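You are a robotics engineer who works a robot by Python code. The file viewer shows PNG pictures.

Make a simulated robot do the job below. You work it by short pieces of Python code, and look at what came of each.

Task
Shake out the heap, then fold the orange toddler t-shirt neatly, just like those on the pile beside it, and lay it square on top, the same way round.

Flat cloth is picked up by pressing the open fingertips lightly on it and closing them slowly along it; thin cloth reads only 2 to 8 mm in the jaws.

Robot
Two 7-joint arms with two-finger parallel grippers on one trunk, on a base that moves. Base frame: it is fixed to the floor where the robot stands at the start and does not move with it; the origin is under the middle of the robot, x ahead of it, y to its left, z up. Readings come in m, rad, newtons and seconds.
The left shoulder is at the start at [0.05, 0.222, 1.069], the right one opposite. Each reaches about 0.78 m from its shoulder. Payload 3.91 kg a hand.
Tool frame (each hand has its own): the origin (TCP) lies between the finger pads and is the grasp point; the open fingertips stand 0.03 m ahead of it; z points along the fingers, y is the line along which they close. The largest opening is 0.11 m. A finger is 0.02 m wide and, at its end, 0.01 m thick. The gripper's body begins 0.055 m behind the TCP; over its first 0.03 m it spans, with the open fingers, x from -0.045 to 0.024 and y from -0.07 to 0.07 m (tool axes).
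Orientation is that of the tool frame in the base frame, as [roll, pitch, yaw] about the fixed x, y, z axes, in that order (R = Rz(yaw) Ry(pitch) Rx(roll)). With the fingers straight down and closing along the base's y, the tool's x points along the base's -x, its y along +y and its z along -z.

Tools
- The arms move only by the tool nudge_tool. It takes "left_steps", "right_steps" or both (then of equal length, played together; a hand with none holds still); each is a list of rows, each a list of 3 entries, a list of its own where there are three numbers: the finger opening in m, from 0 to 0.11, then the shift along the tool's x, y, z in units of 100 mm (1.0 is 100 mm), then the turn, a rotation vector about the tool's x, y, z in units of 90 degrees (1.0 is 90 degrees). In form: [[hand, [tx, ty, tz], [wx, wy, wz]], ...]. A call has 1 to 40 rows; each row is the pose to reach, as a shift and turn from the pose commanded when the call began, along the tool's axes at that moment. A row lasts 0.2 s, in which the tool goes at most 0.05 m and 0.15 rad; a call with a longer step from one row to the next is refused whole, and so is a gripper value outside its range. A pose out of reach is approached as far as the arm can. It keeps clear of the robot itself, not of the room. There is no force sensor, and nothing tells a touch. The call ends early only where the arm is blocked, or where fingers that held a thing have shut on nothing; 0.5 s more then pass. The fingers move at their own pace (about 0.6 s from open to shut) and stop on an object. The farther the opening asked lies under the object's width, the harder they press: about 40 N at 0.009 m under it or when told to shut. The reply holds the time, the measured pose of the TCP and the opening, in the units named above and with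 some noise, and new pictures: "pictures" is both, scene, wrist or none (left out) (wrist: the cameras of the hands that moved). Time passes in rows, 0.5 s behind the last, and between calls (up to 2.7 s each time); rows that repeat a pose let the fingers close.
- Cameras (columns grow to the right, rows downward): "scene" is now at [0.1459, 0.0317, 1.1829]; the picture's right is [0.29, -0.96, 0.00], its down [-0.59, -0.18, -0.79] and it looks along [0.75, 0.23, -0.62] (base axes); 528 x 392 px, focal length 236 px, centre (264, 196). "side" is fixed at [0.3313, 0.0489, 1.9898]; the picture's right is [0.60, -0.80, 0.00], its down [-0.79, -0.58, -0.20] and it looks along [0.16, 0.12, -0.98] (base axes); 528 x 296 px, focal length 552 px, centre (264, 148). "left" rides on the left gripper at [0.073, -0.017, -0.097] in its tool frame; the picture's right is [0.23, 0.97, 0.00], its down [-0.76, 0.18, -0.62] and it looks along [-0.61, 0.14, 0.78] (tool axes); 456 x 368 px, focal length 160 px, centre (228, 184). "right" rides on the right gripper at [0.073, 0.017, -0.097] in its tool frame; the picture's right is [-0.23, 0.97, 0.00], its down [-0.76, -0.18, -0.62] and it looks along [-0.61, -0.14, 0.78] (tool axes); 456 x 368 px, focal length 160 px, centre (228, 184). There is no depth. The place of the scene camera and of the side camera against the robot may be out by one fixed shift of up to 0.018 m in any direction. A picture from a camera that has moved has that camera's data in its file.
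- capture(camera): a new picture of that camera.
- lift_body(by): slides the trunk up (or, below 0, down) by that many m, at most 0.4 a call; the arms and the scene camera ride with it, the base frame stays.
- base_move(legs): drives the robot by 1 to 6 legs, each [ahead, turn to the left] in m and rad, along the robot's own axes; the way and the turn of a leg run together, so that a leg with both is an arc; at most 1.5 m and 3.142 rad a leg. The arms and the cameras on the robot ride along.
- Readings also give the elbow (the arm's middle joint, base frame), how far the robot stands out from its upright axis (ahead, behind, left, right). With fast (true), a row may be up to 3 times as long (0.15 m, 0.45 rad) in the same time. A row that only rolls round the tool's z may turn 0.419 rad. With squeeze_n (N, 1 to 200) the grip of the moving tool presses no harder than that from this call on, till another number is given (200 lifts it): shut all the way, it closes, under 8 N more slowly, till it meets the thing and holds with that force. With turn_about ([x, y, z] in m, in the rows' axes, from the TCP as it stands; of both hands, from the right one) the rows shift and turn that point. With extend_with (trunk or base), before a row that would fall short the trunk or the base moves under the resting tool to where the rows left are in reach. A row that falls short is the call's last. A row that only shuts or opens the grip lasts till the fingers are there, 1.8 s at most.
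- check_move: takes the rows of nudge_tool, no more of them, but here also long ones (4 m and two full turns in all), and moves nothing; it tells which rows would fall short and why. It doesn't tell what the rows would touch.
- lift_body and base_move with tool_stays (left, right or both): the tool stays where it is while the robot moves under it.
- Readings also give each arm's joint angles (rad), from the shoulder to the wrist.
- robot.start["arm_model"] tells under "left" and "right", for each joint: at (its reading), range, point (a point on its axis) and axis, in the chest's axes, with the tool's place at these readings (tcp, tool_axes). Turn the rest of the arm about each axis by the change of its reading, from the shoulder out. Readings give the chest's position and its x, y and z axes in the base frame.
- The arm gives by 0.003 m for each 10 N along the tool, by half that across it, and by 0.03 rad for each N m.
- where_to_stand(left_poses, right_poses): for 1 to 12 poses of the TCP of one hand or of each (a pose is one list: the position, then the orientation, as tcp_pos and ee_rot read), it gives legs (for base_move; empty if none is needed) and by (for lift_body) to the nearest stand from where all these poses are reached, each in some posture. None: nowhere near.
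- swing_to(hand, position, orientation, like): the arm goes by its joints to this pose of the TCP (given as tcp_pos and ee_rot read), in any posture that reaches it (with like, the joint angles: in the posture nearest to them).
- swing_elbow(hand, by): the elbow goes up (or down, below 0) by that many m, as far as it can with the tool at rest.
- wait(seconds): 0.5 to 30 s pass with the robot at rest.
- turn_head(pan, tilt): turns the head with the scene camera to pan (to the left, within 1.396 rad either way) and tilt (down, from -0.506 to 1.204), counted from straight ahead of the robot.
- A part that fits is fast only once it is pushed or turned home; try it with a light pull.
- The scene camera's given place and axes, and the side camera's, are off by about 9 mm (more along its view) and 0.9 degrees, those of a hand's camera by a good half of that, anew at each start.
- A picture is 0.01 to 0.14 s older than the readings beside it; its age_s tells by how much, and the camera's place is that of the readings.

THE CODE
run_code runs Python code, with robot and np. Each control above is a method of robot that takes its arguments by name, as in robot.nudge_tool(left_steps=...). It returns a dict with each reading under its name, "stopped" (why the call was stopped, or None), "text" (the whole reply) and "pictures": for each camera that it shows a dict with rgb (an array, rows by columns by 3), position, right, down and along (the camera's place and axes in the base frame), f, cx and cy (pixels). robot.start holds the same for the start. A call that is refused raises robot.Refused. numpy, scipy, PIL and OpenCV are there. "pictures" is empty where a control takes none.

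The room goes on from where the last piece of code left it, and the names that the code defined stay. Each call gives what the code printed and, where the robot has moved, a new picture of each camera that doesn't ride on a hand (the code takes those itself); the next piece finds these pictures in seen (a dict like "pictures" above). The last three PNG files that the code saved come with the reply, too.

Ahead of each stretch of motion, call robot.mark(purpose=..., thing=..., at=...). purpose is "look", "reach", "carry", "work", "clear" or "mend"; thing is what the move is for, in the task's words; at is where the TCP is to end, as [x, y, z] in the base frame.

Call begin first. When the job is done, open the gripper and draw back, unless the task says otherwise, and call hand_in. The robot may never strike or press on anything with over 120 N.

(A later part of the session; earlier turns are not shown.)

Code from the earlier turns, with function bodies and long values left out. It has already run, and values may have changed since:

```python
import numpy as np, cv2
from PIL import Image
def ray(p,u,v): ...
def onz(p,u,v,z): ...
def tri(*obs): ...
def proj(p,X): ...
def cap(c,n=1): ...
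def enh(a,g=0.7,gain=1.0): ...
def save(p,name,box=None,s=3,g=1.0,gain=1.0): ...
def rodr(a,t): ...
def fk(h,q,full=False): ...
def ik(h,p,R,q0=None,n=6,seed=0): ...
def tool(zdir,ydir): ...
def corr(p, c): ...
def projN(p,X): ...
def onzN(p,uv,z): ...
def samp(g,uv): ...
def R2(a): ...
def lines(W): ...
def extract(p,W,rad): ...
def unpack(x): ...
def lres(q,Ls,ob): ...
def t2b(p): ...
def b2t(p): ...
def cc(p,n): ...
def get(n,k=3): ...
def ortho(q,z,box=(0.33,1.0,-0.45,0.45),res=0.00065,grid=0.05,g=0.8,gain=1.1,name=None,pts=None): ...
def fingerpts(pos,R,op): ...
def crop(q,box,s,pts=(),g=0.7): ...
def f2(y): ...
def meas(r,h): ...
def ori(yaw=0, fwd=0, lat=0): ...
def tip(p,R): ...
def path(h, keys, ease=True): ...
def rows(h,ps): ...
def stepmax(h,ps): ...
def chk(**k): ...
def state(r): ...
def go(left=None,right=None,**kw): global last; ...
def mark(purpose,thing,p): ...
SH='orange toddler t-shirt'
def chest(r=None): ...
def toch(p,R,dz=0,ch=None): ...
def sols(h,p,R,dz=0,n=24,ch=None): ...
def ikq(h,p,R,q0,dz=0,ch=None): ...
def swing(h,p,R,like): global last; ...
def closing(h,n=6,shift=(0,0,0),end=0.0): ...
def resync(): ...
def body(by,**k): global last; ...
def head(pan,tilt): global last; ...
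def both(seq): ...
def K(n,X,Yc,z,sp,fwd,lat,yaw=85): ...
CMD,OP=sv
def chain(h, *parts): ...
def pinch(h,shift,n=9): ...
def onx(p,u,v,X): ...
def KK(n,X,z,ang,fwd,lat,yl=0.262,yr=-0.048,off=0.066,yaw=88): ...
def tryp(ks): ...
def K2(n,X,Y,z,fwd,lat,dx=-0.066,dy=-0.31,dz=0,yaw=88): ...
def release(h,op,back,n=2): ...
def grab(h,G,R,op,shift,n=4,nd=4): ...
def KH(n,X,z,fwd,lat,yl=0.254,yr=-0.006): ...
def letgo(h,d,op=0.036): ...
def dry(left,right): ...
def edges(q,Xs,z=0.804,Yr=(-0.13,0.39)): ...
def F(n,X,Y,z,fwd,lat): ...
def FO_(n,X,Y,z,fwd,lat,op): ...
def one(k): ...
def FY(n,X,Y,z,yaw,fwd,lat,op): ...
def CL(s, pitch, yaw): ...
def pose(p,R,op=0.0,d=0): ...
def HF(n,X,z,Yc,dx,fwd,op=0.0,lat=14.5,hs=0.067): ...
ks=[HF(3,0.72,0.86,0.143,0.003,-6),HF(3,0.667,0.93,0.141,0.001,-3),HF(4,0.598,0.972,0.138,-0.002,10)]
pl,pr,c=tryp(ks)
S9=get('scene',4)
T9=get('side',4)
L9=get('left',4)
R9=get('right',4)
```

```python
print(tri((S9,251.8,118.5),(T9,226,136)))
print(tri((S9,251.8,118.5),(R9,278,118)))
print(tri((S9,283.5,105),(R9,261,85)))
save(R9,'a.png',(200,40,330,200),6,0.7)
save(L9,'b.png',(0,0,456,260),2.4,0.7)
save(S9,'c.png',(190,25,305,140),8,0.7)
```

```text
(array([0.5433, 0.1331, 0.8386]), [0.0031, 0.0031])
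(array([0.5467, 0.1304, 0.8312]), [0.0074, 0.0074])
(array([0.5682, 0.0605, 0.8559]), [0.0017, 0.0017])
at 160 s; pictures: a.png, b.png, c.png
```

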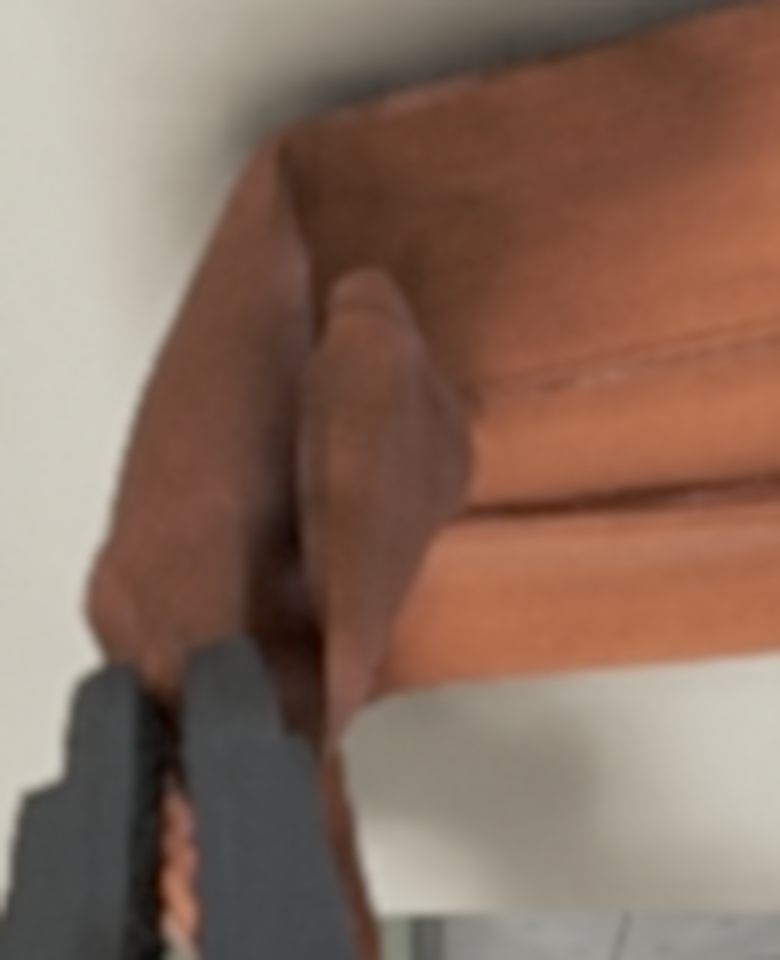

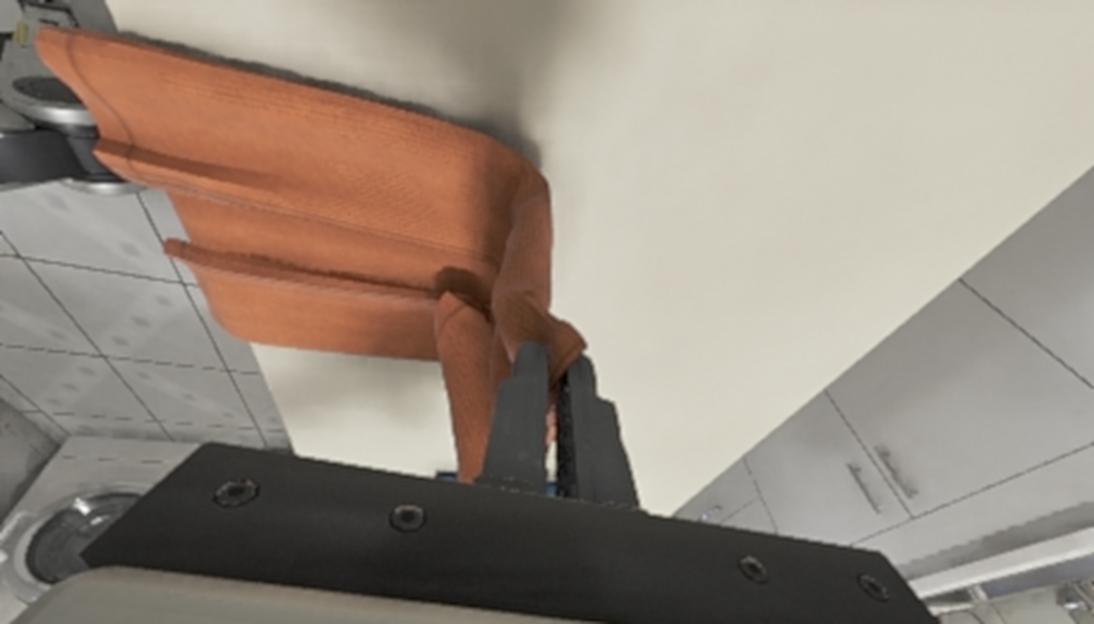

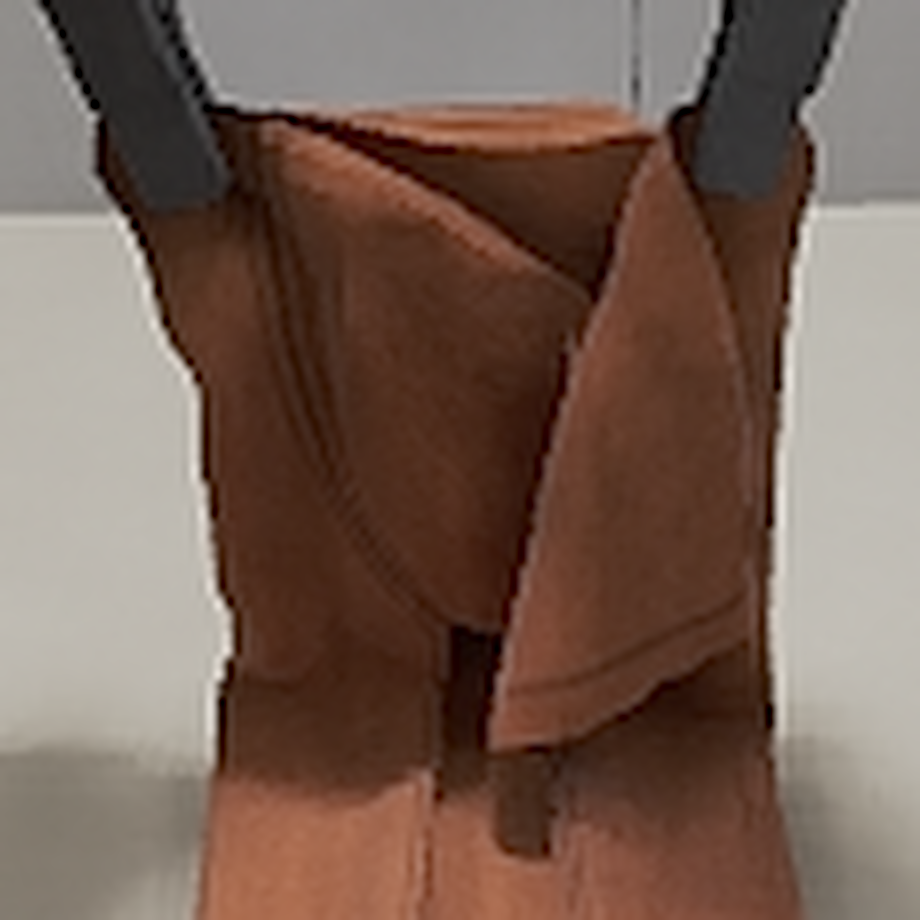

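```python
ks=[HF(3,0.578,0.950,0.139,-0.003,18),HF(3,0.535,0.936,0.138,-0.004,26),HF(3,0.485,0.912,0.136,-0.006,28),HF(3,0.442,0.874,0.134,-0.007,28),HF(3,0.416,0.846,0.133,-0.008,28)]
pl,pr,c=tryp(ks)
```

```text
left 15 (np.float64(0.02), 0.06)
right 15 (np.float64(0.02), 0.055)
every row is in reach
at 160 s; pictures: scene, side
```

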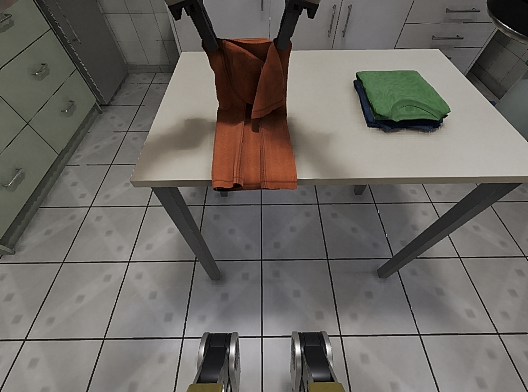

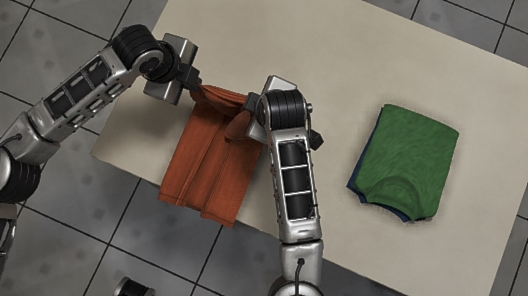

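```python
mark('work',SH,(0.40,0.133,0.87))
r=go(pl,pr)
S10=get('scene',4);T10=get('side',4);L10=get('left',4);R10=get('right',4)
save(S10,'a.png',(160,60,360,230),4.5,0.8)
Image.fromarray(np.vstack([crop(L10,(0,0,456,220),2.2),crop(R10,(0,0,456,220),2.2)])).save('b.png')
save(T10,'c.png',(130,70,320,250),4.5,0.8)
```

```text
left tcp [0.3938 0.2075 0.8714] tip [0.4078 0.2002 0.8459] err mm [-0.2  0.3 -0.2] rot err [-0.005  0.001  0.002] open 0.0053 q [1.288, 0.787, -1.497, 2.138, 0.897, -1.222, -0.11] elbow [0.22 0.53 1.04]
right tcp [0.41   0.0591 0.8715] tip [0.4238 0.0664 0.8459] err mm [-0.1  0.3 -0.1] rot err [0.003 0.004 0.003] open 0.0053 q [1.552, 0.6, -1.78, 2.014, 0.967, -1.087, -0.014] elbow [ 0.26 -0.26  1.09]
t 163.4 chest [-0.044  0.111  1.1  ] stopped None
at 164 s; pictures: scene, side, a.png, b.png, c.png
```

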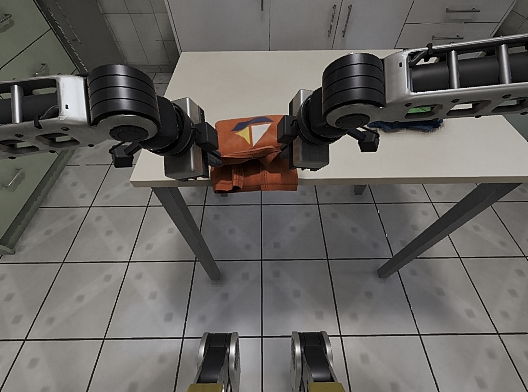

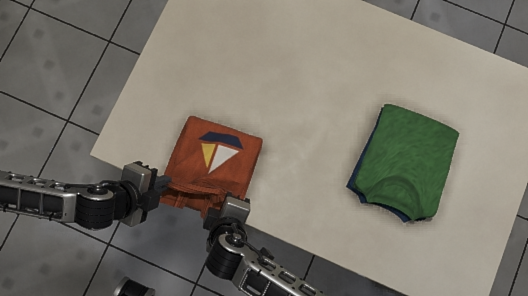

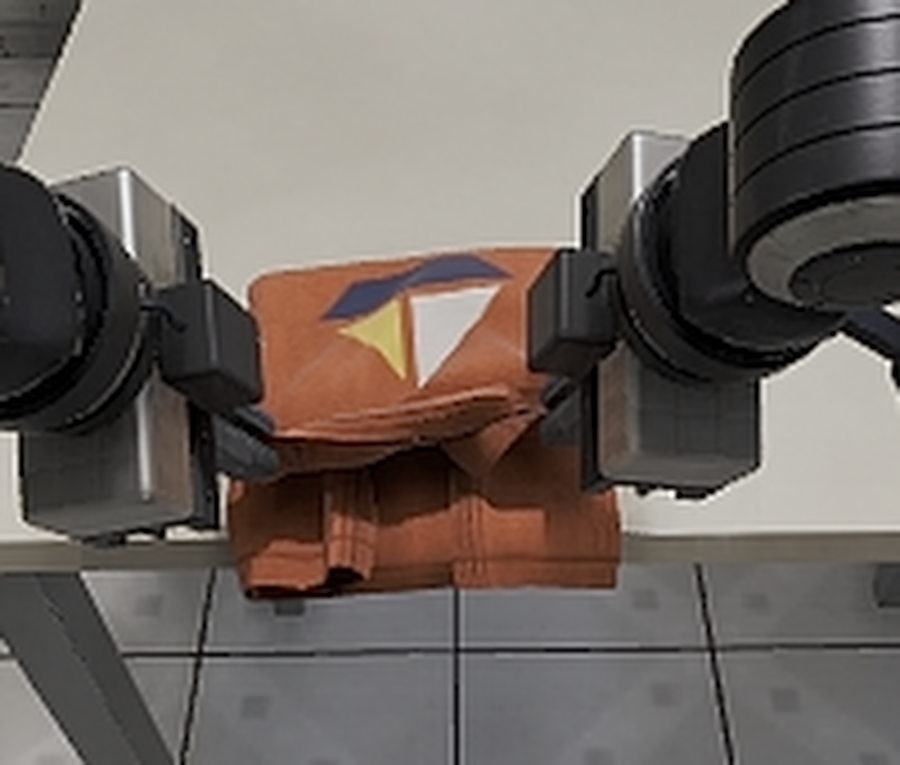

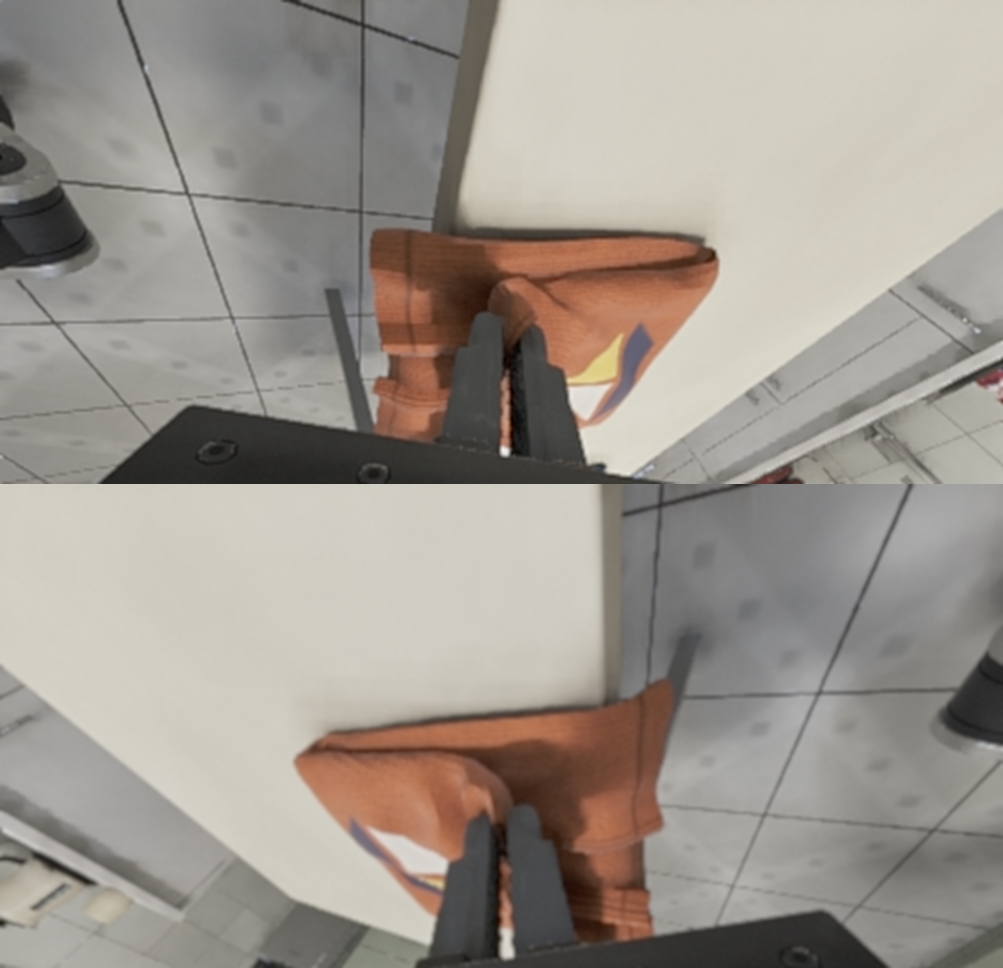

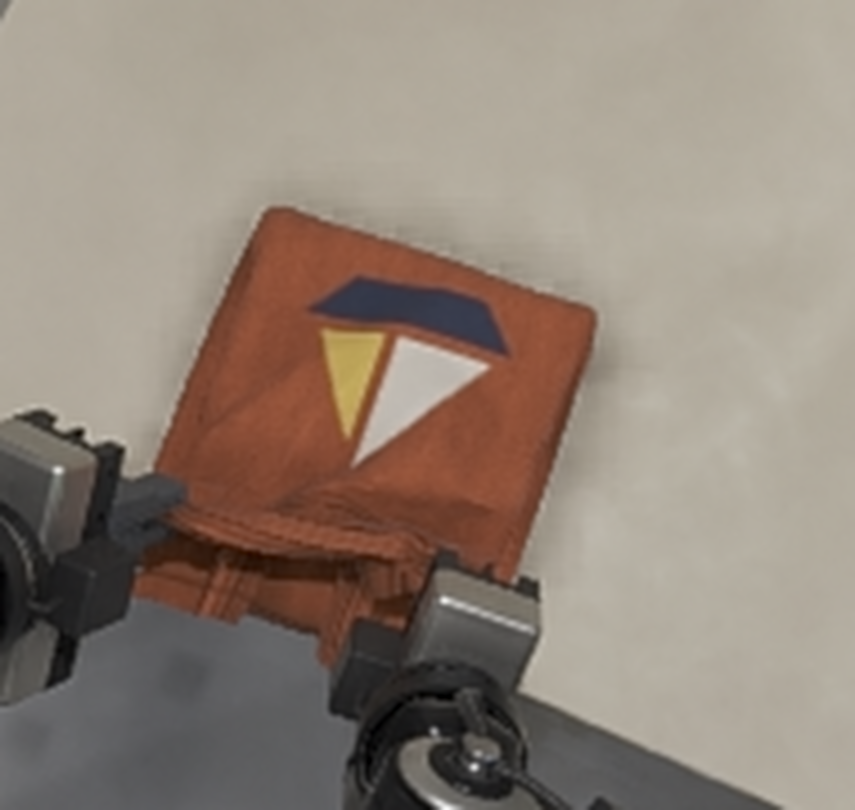

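```python
ortho(T10,0.82,box=(0.32,0.62,0.0,0.28),res=0.0003,name='a.png')
ortho(S10,0.82,box=(0.32,0.62,0.0,0.28),res=0.0003,name='b.png')
print('far left',tri((T10,130+270/4.5,70+208/4.5),(L10,717/2.2,258/2.2)))
print('far right',tri((T10,130+595/4.5,70+310/4.5),(R10,297/2.2,(760-484)/2.2)))
Image.fromarray(np.vstack([crop(L10,(150,80,340,210),5),crop(R10,(120,70,310,200),5)])).save('c.png')
```

```text
far left (array([0.5575, 0.2266, 0.8135]), [0.0027, 0.0027])
far right (array([0.5731, 0.0554, 0.821 ]), [0.0029, 0.0029])
at 164 s; pictures: a.png, b.png, c.png
```

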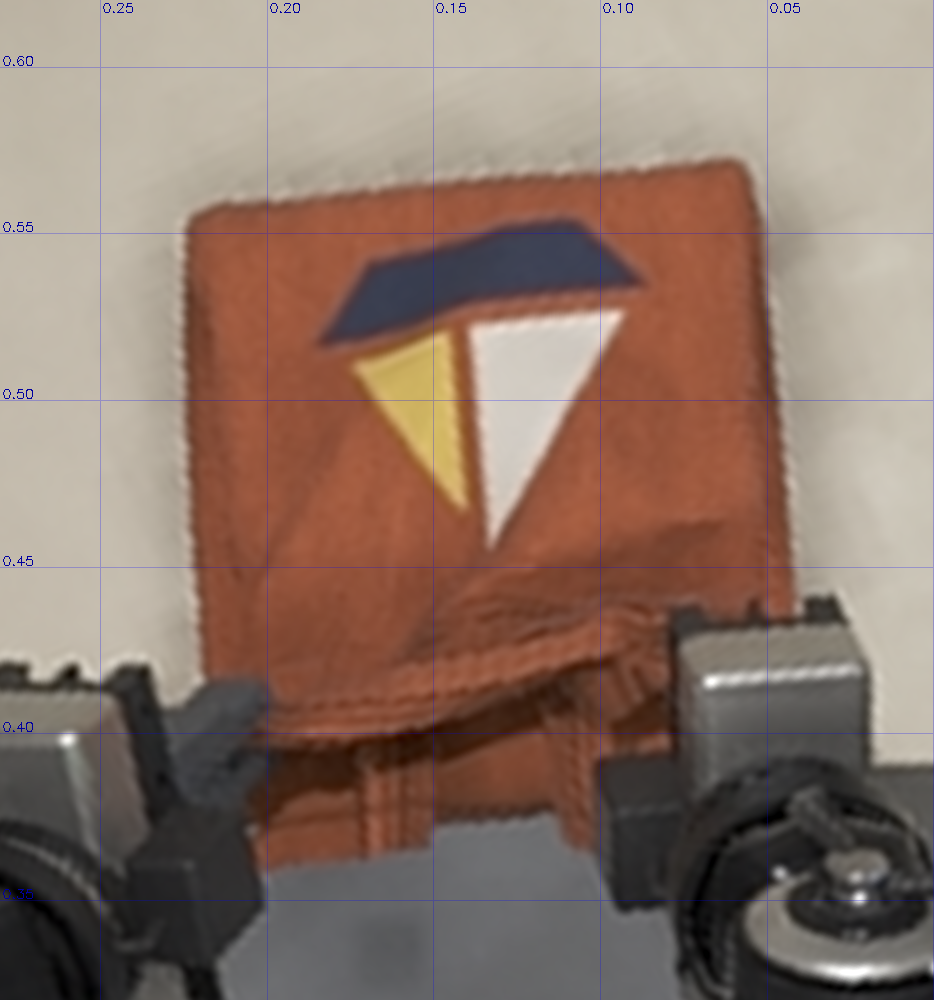

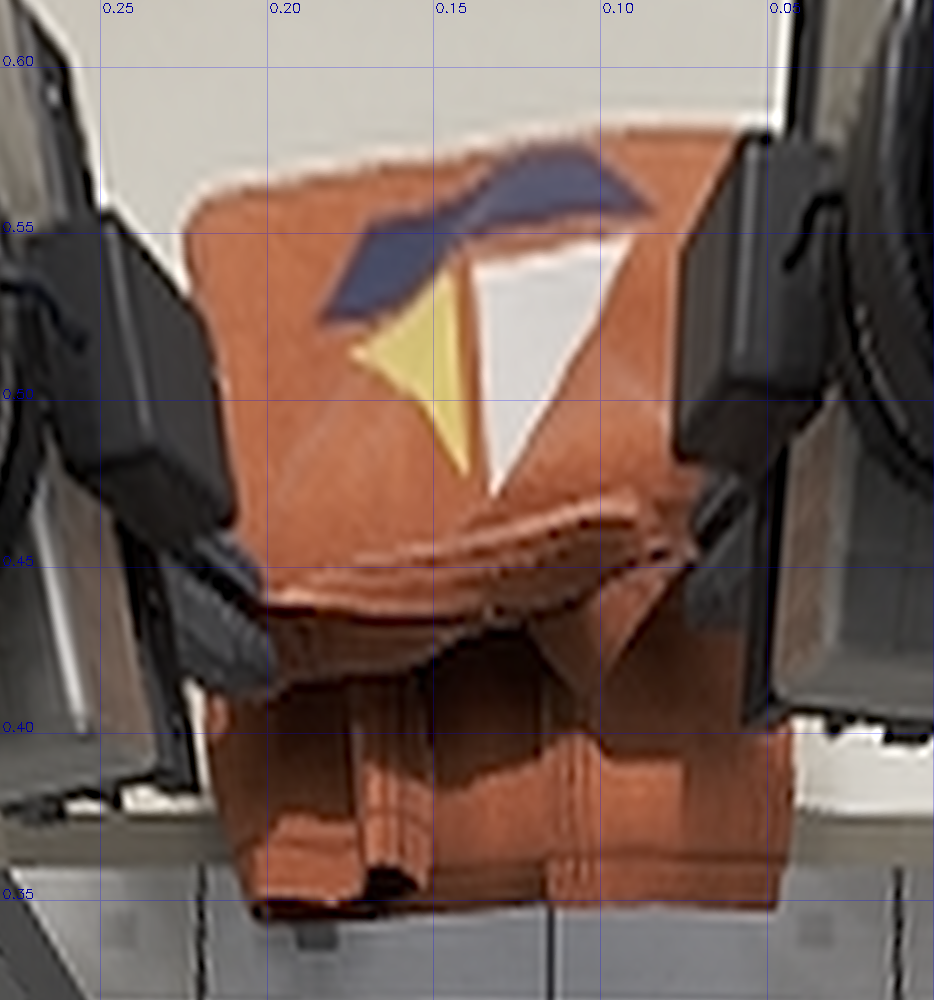

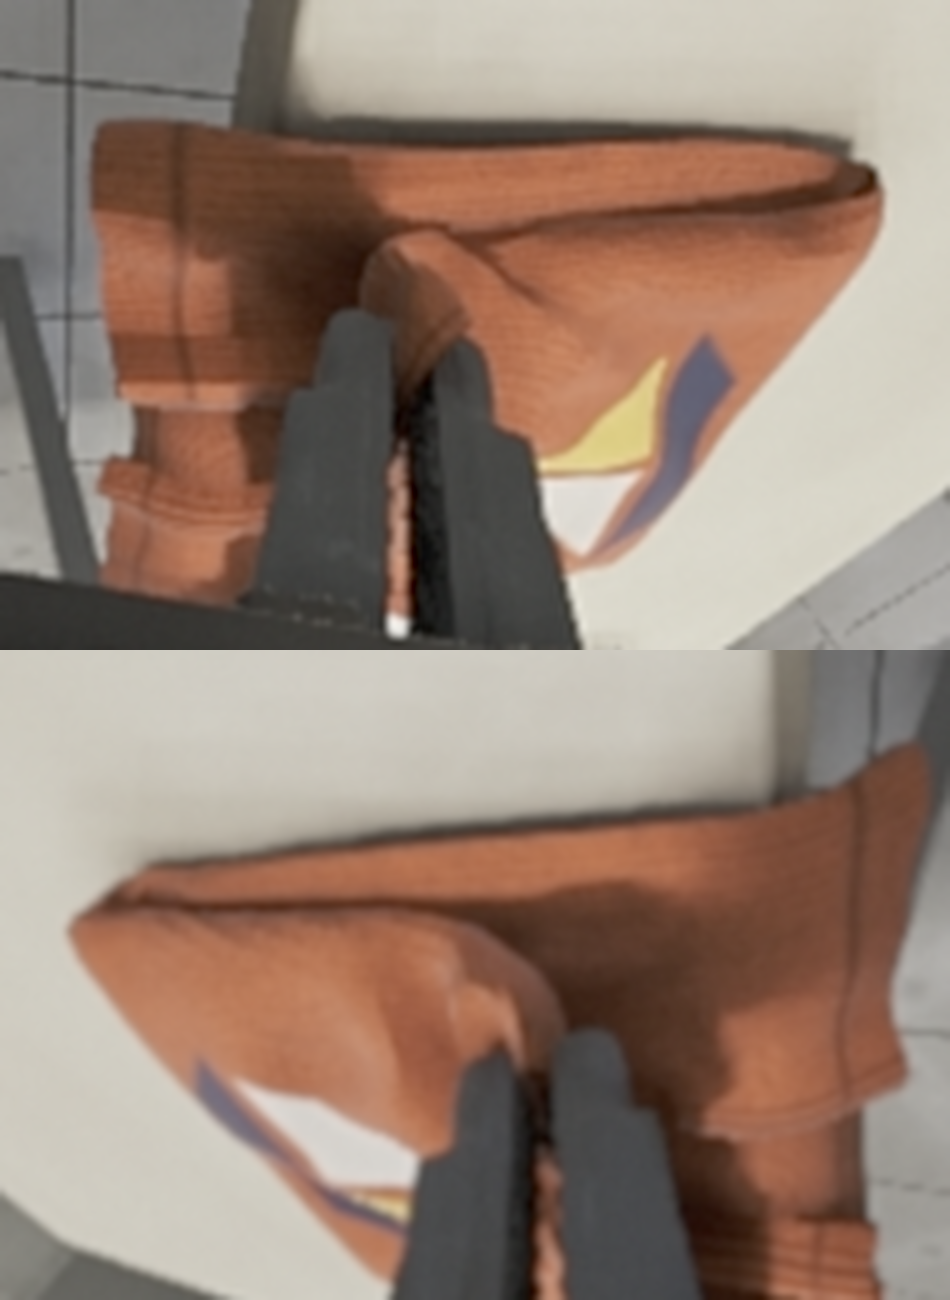

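```python
def o2(c,r,box=(0.32,0.62,0.0,0.28),res=0.0003,z=0.82): return np.array([box[1]-r*res,box[3]-c*res,z])
def tri_o(qa,a,qb,b,**k): return tri((qa,*proj(qa,o2(*a,**k))),(qb,*proj(qb,o2(*b,**k))))
for n,a,b in [('hullL',(318,346),(321,323)),('hullLb',(370,263),(370,233)),('hullRb',(577,218),(583,146)),('hullR',(646,285),(656,213)),('whiteR',(626,311),(635,235)),('whiteM',(470,325),(471,262)),('whiteTop',(491,550),(493,498)),('yelTop',(468,513),(469,478)),('yelL',(353,365),(349,351)),('yelM',(449,331),(454,266))]:
    print(n,tri_o(T10,a,S10,b))
a=ortho(T9,0.80,box=(0.32,0.62,0.0,0.28),res=0.0005);b=ortho(T10,0.80,box=(0.32,0.62,0.0,0.28),res=0.0005)
c=ortho(S9,0.80,box=(0.32,0.62,0.0,0.28),res=0.0005);d=ortho(S10,0.80,box=(0.32,0.62,0.0,0.28),res=0.0005)
Image.fromarray(np.vstack([np.hstack([a,b]),np.hstack([c,d])])).save('a.png')
```

```text
hullL (array([0.5152, 0.1829, 0.8266]), [0.0005, 0.0005])
hullLb (array([0.5397, 0.1677, 0.828 ]), [0.0, 0.0])
hullRb (array([0.5512, 0.1051, 0.8382]), [0.0003, 0.0003])
hullR (array([0.5313, 0.0845, 0.8388]), [0.0002, 0.0002])
whiteR (array([0.5235, 0.0904, 0.84  ]), [0.0003, 0.0003])
whiteM (array([0.5198, 0.137 , 0.8368]), [0.0004, 0.0004])
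whiteTop (array([0.4534, 0.1308, 0.8359]), [0.0004, 0.0004])
yelTop (array([0.4649, 0.1383, 0.8306]), [0.0002, 0.0002])
yelL (array([0.5099, 0.174 , 0.8239]), [0.0006, 0.0006])
yelM (array([0.5179, 0.1424, 0.8376]), [0.0002, 0.0002])
at 164 s; pictures: a.png
```

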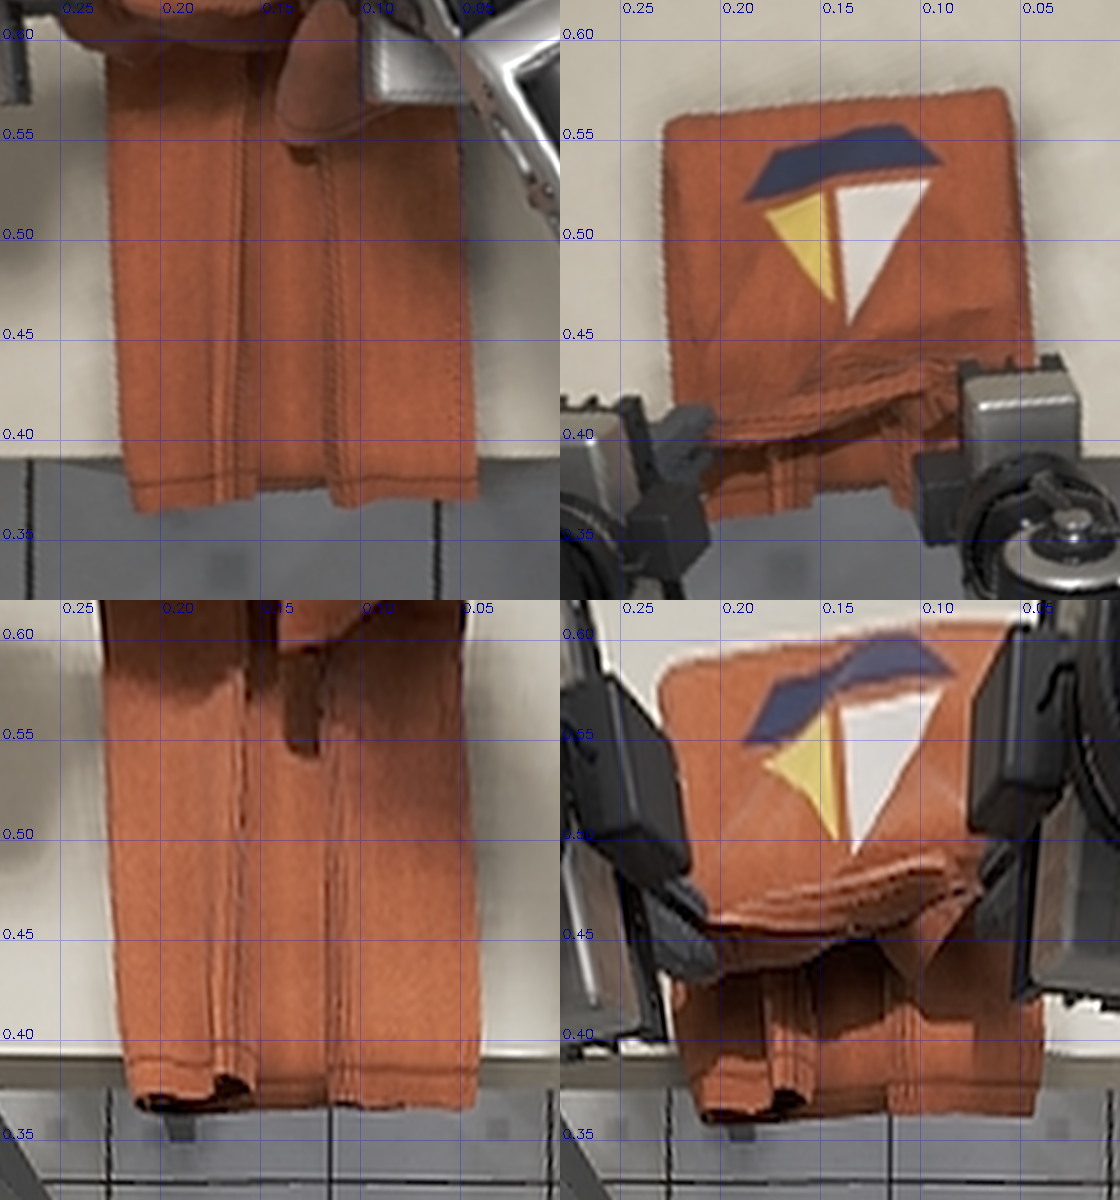

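```python
def CP(n,X,z,pitch,yaw,op,Yc=0.131,hs=0.067,dx=0.0,dz=0.0):
    a,b=CL(1,pitch,yaw),CL(-1,pitch,yaw)
    return (n,tip([X+dx,Yc+hs,z+dz],a),a,op),(n,tip([X-dx,Yc-hs,z-dz],b),b,op)
def two(parts):
    out=[]
    for i,h in enumerate(('left','right')):
        fs=[]
        for p in parts:
            if isinstance(p,tuple) and p[0]=='grip': fs.append(lambda p=p,h=h:[(CMD[h][0],CMD[h][1],p[1])])
            else: fs.append(lambda p=p,h=h,i=i:path(h,[k[i] for k in p]))
        out.append(chain(h,*fs))
    return out
parts=[[HF(3,0.402,0.829,0.131,-0.004,32)],('grip',0.024),
       [CP(4,0.368,0.829,42,21,0.026,dx=-0.004),CP(4,0.328,0.826,22,22,0.034,hs=0.074,dx=-0.003),CP(4,0.318,0.803,10,22,0.07,hs=0.088,dx=-0.003)]]
pl,pr=two(parts);c=chk(left=pl,right=pr)
for p in pl: print((p[0]+0.03*p[1][:,2]).round(3),p[1][:,2].round(2),round(p[2],3))
```

```text
left 16 (np.float64(0.014), 0.141)
right 16 (np.float64(0.014), 0.123)
every row is in reach
[0.406 0.199 0.842] [ 0.48 -0.24 -0.84] 0.0
[0.401 0.198 0.833] [ 0.51 -0.24 -0.83] 0.0
[0.398 0.198 0.829] [ 0.52 -0.24 -0.82] 0.0
[0.398 0.198 0.829] [ 0.52 -0.24 -0.82] 0.024
[0.394 0.198 0.829] [ 0.55 -0.24 -0.8 ] 0.024
[0.385 0.198 0.83 ] [ 0.6  -0.24 -0.76] 0.025
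[0.375 0.198 0.829] [ 0.65 -0.25 -0.72] 0.025
[0.364 0.198 0.829] [ 0.69 -0.27 -0.67] 0.026
[0.354 0.198 0.829] [ 0.74 -0.29 -0.6 ] 0.028
[0.342 0.2   0.829] [ 0.79 -0.31 -0.53] 0.03
[0.332 0.202 0.828] [ 0.83 -0.33 -0.45] 0.032
[0.325 0.205 0.826] [ 0.86 -0.35 -0.37] 0.034
[0.32  0.208 0.821] [ 0.88 -0.36 -0.32] 0.045
[0.317 0.213 0.815] [ 0.9  -0.36 -0.26] 0.055
[0.315 0.217 0.807] [ 0.91 -0.37 -0.2 ] 0.065
[0.315 0.219 0.803] [ 0.91 -0.37 -0.17] 0.07
at 164 s; pictures: scene, side
```

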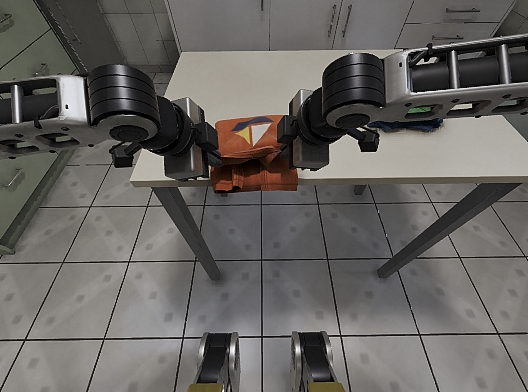

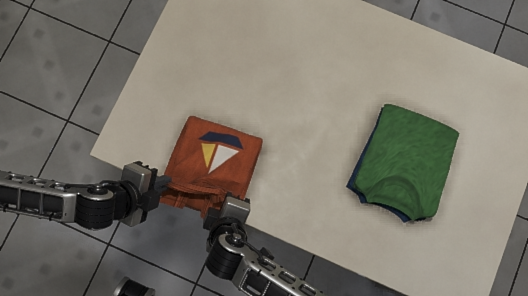

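```python
mark('work',SH,(0.388,0.131,0.854))
r=go(pl[:3],pr[:3])
S11=get('scene',4);T11=get('side',4);L11=get('left',4);R11=get('right',4)
ortho(T11,0.82,box=(0.32,0.62,0.0,0.28),res=0.0003,name='a.png')
ortho(S11,0.82,box=(0.32,0.62,0.0,0.28),res=0.0003,name='b.png')
Image.fromarray(np.vstack([crop(L11,(150,70,350,200),5),crop(R11,(110,70,310,200),5)])).save('c.png')
```

```text
left tcp [0.3817 0.2054 0.8535] tip [0.3974 0.1982 0.829 ] err mm [-0.6  0.2 -0. ] rot err [-0.003  0.001  0.001] open 0.0053 q [1.22, 0.794, -1.538, 2.197, 0.71, -1.216, -0.021] elbow [0.22 0.53 1.02]
right tcp [0.3903 0.0572 0.8538] tip [0.406  0.0643 0.8293] err mm [-0.   0.4  0.3] rot err [ 0.001 -0.001 -0.004] open 0.0053 q [1.503, 0.611, -1.833, 2.11, 0.756, -1.122, 0.136] elbow [ 0.26 -0.27  1.08]
t 164.8 chest [-0.044  0.111  1.1  ] stopped None
at 167 s; pictures: scene, side, a.png, b.png, c.png
```

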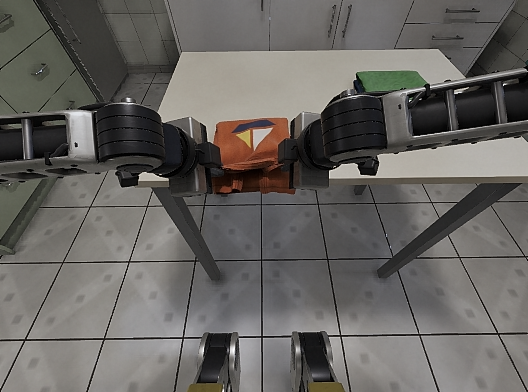

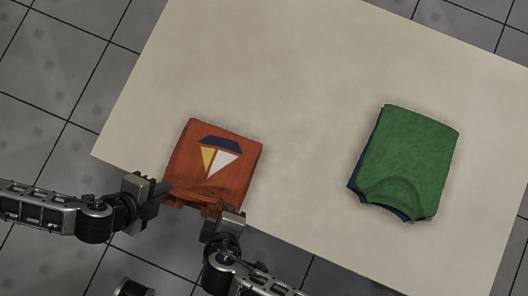

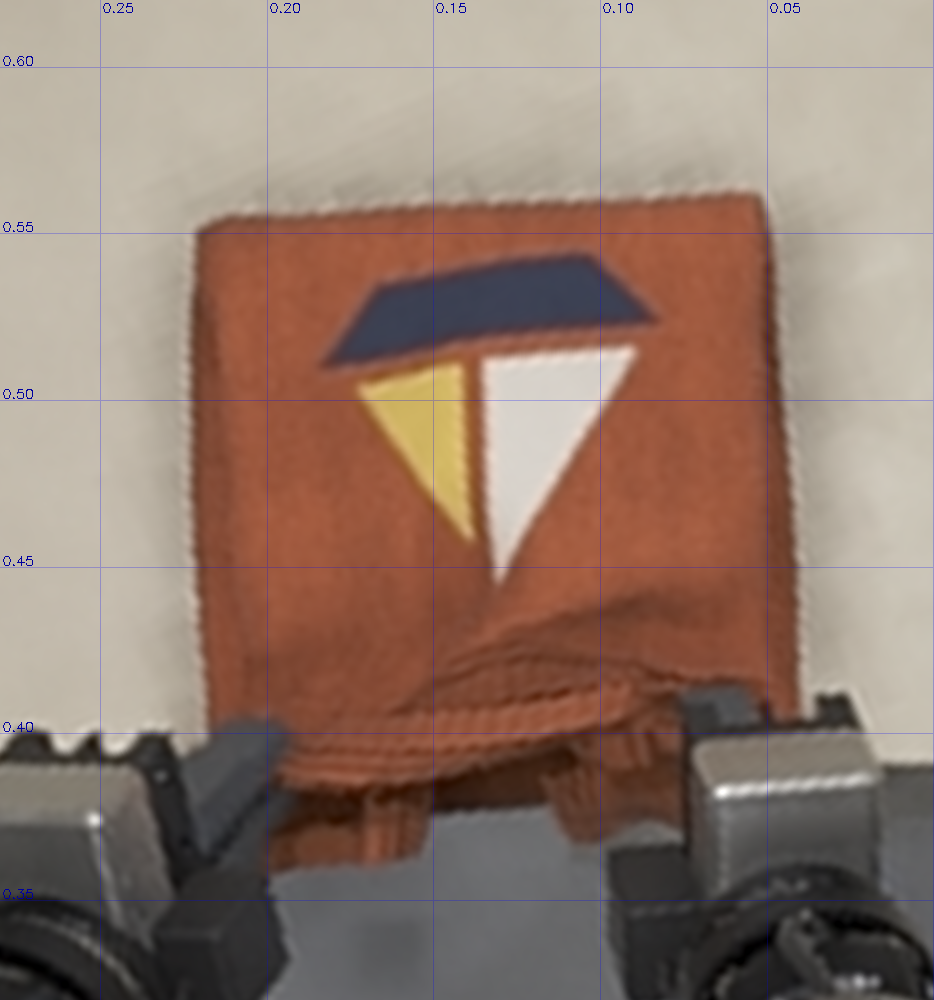

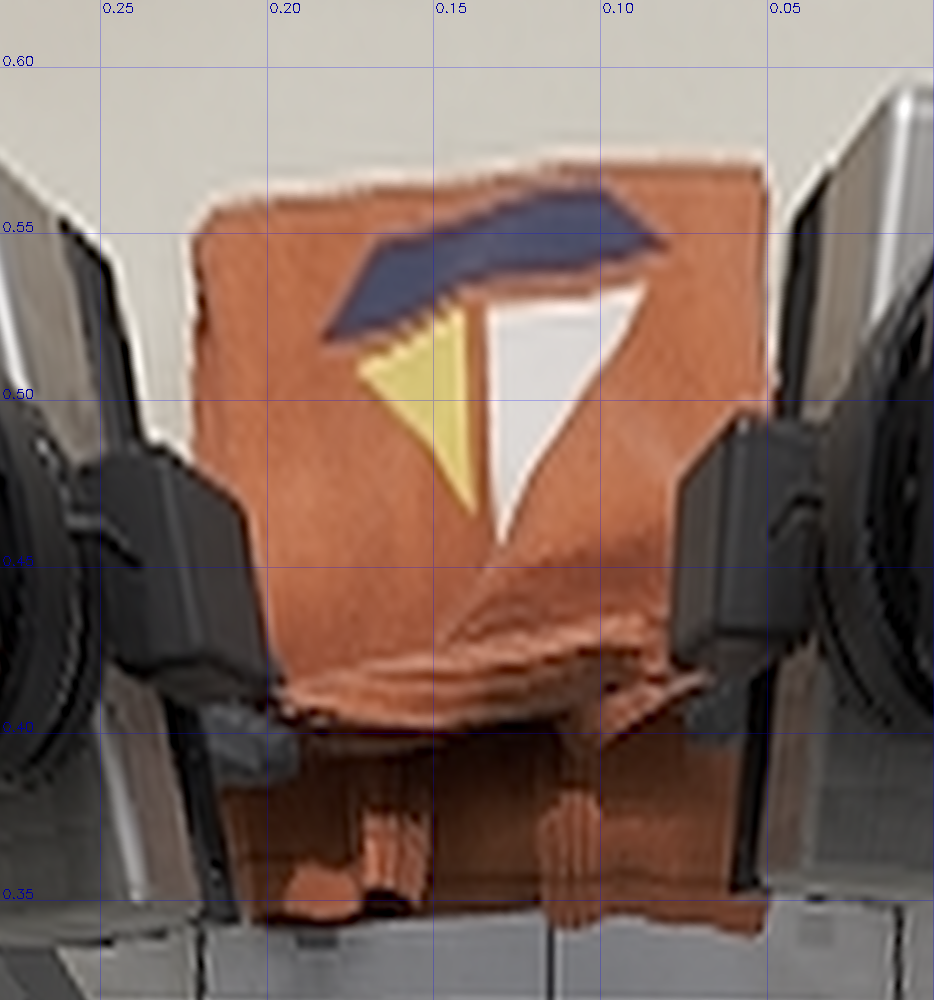

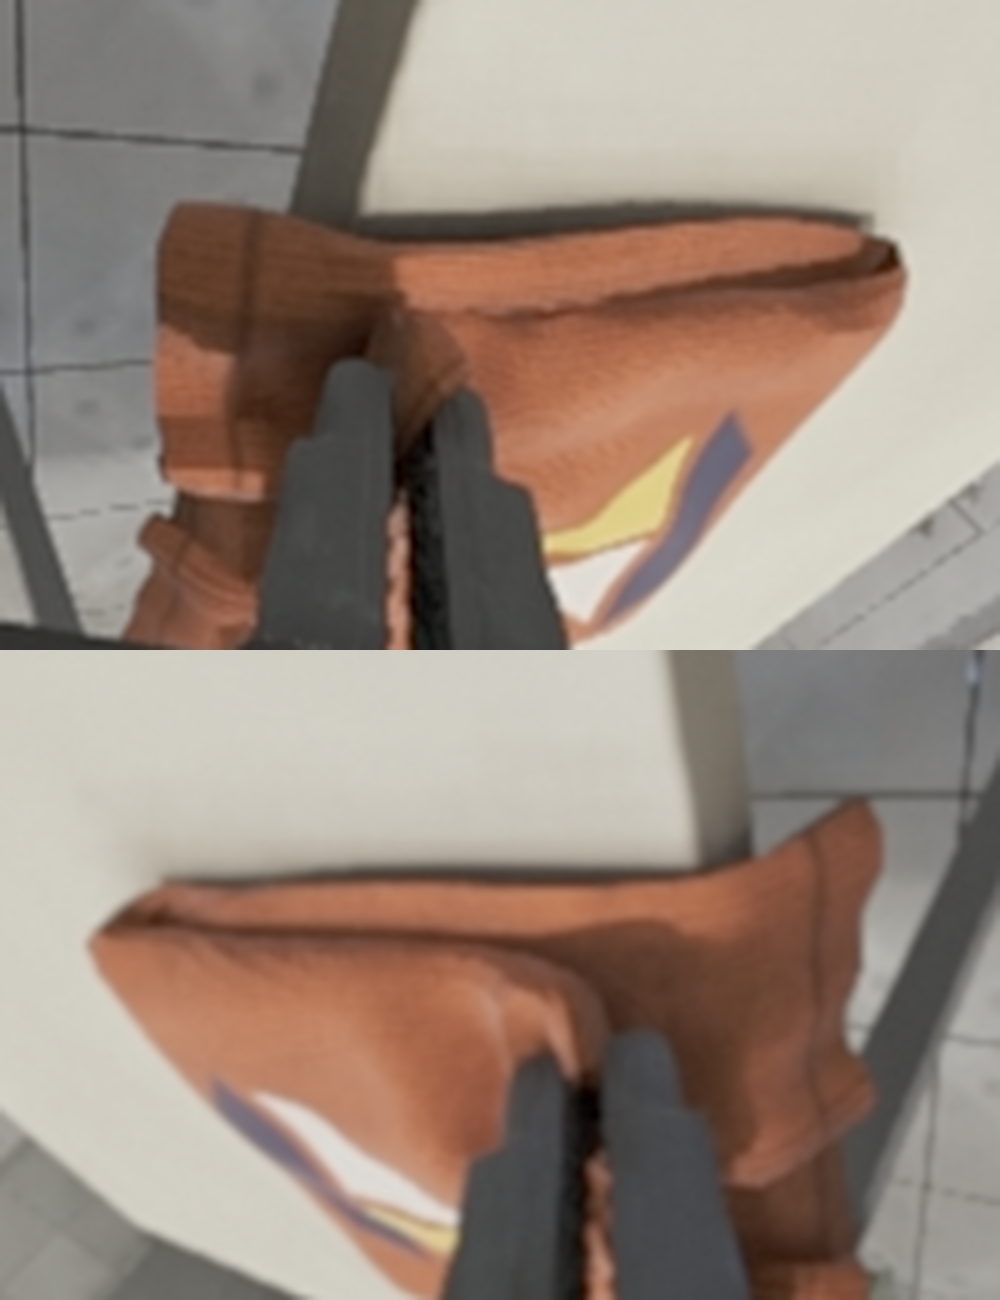

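```python
TT=get('side',8)
a=ortho(TT,0.835,box=(0.50,0.80,-0.38,-0.10),res=0.0003,g=0.65,name='a.png')
ortho(S9,0.83,box=(0.46,0.80,-0.40,-0.10),res=0.00033,g=0.6,name='b.png')
save(S9,'c.png',(345,60,460,140),9,0.6)
```

```text
at 169 s; pictures: a.png, b.png, c.png
```

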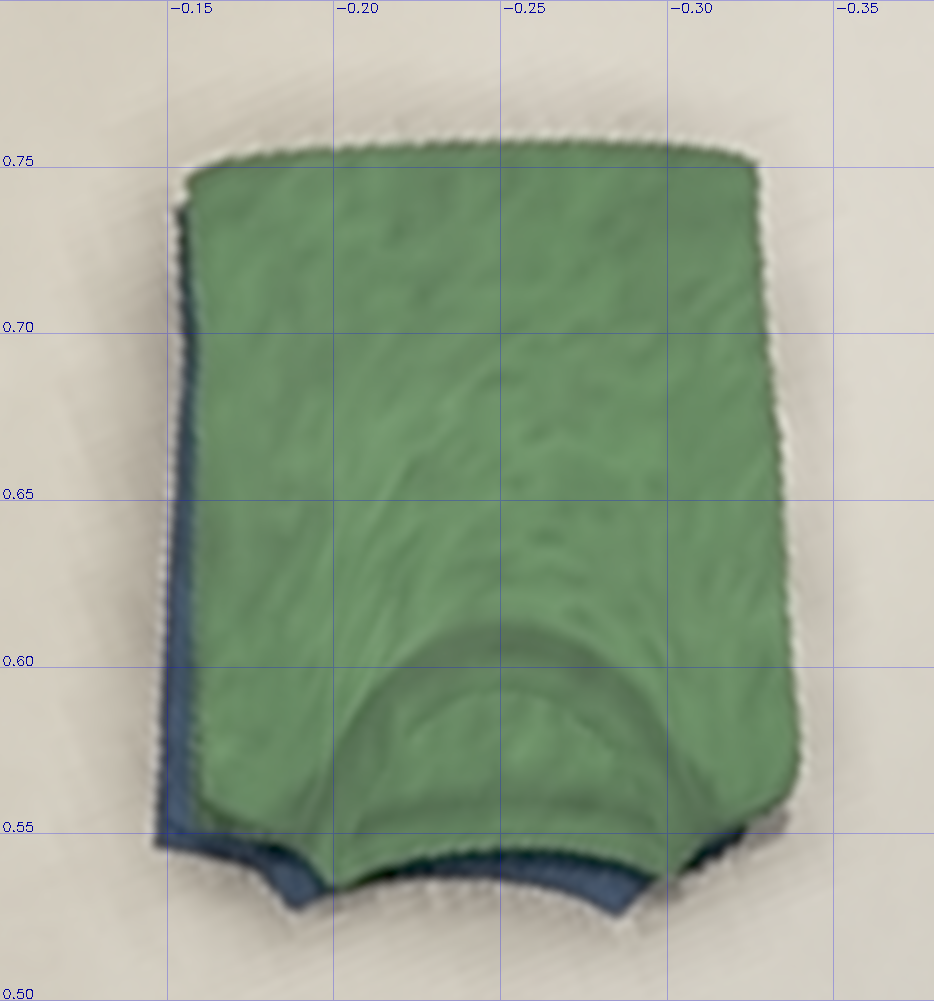

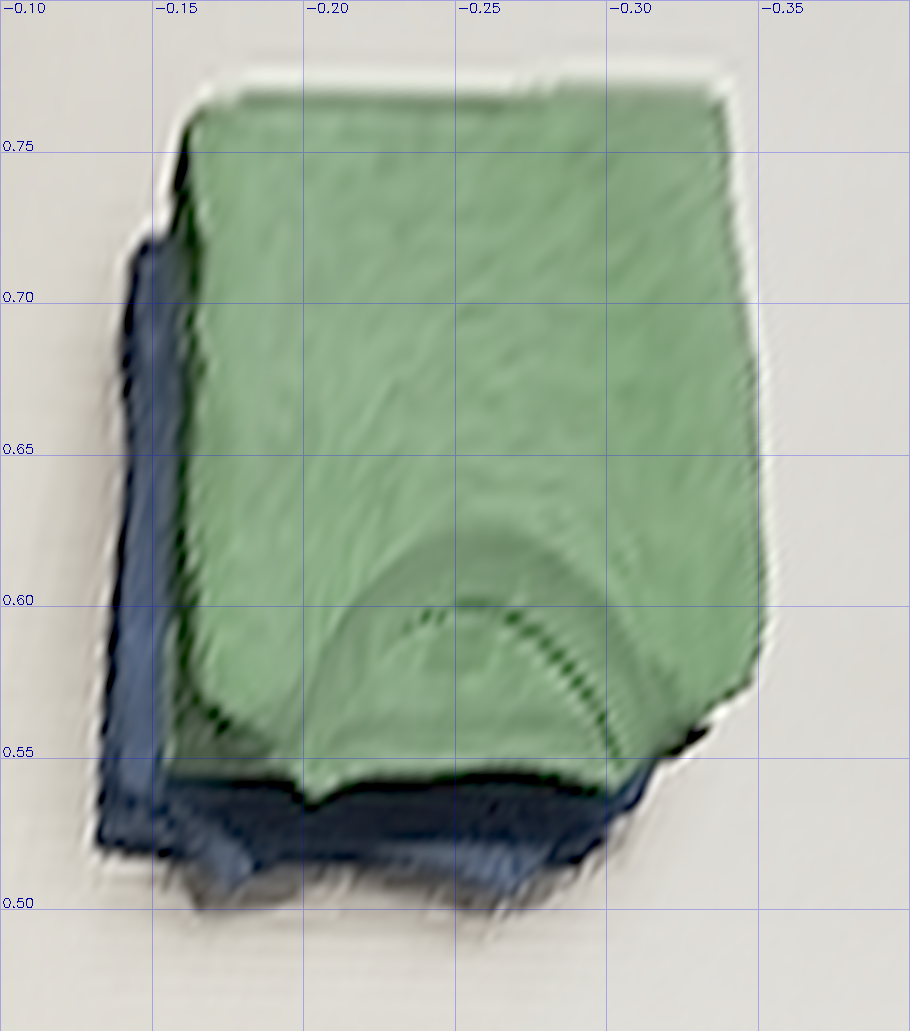

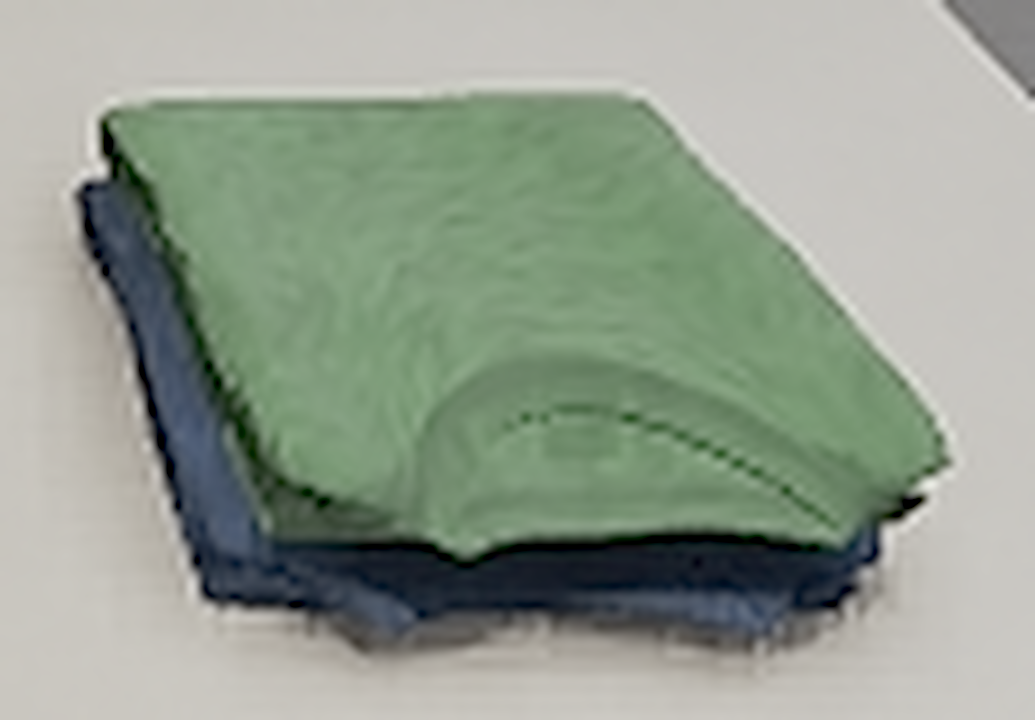

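```python
parts=[('grip',0.024),
       [CP(4,0.368,0.829,42,21,0.026,dx=-0.004),CP(4,0.326,0.826,22,22,0.034,hs=0.074,dx=-0.003,Yc=0.130),CP(4,0.314,0.801,10,22,0.075,hs=0.088,dx=-0.003,Yc=0.129)]]
pl,pr=two(parts);c=chk(left=pl,right=pr)
if 'every row' in c['text']:
    mark('clear',SH,(0.287,0.129,0.806))
    r=go(pl,pr)
    S12=get('scene',4);T12=get('side',4);L12=get('left',4);R12=get('right',4)
    ortho(T12,0.82,box=(0.30,0.60,0.0,0.28),res=0.0003,name='a.png')
    save(S12,'b.png',(185,100,330,220),7,0.7)
    Image.fromarray(np.vstack([crop(L12,(100,20,400,200),3.3),crop(R12,(56,20,356,200),3.3)])).save('c.png')
```

```text
left 13 (np.float64(0.014), 0.141)
right 13 (np.float64(0.015), 0.123)
every row is in reach
left tcp [0.2825 0.2278 0.8062] tip [0.3099 0.2169 0.801 ] err mm [-1.1 -0.2 -0. ] rot err [-0.002  0.     0.003] open 0.0752 q [0.721, 0.942, -1.955, 2.278, -1.075, -1.246, 0.298] elbow [0.13 0.56 0.95]
right tcp [0.2893 0.0306 0.8064] tip [0.3167 0.0417 0.8011] err mm [-0.3  0.7  0.2] rot err [ 0.002  0.003 -0.   ] open 0.0752 q [0.986, 0.698, -2.217, 2.243, -0.913, -1.478, 0.353] elbow [ 0.2  -0.29  0.96]
t 176.7 chest [-0.044  0.111  1.099] stopped None
at 177 s; pictures: scene, side, a.png, b.png, c.png
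```

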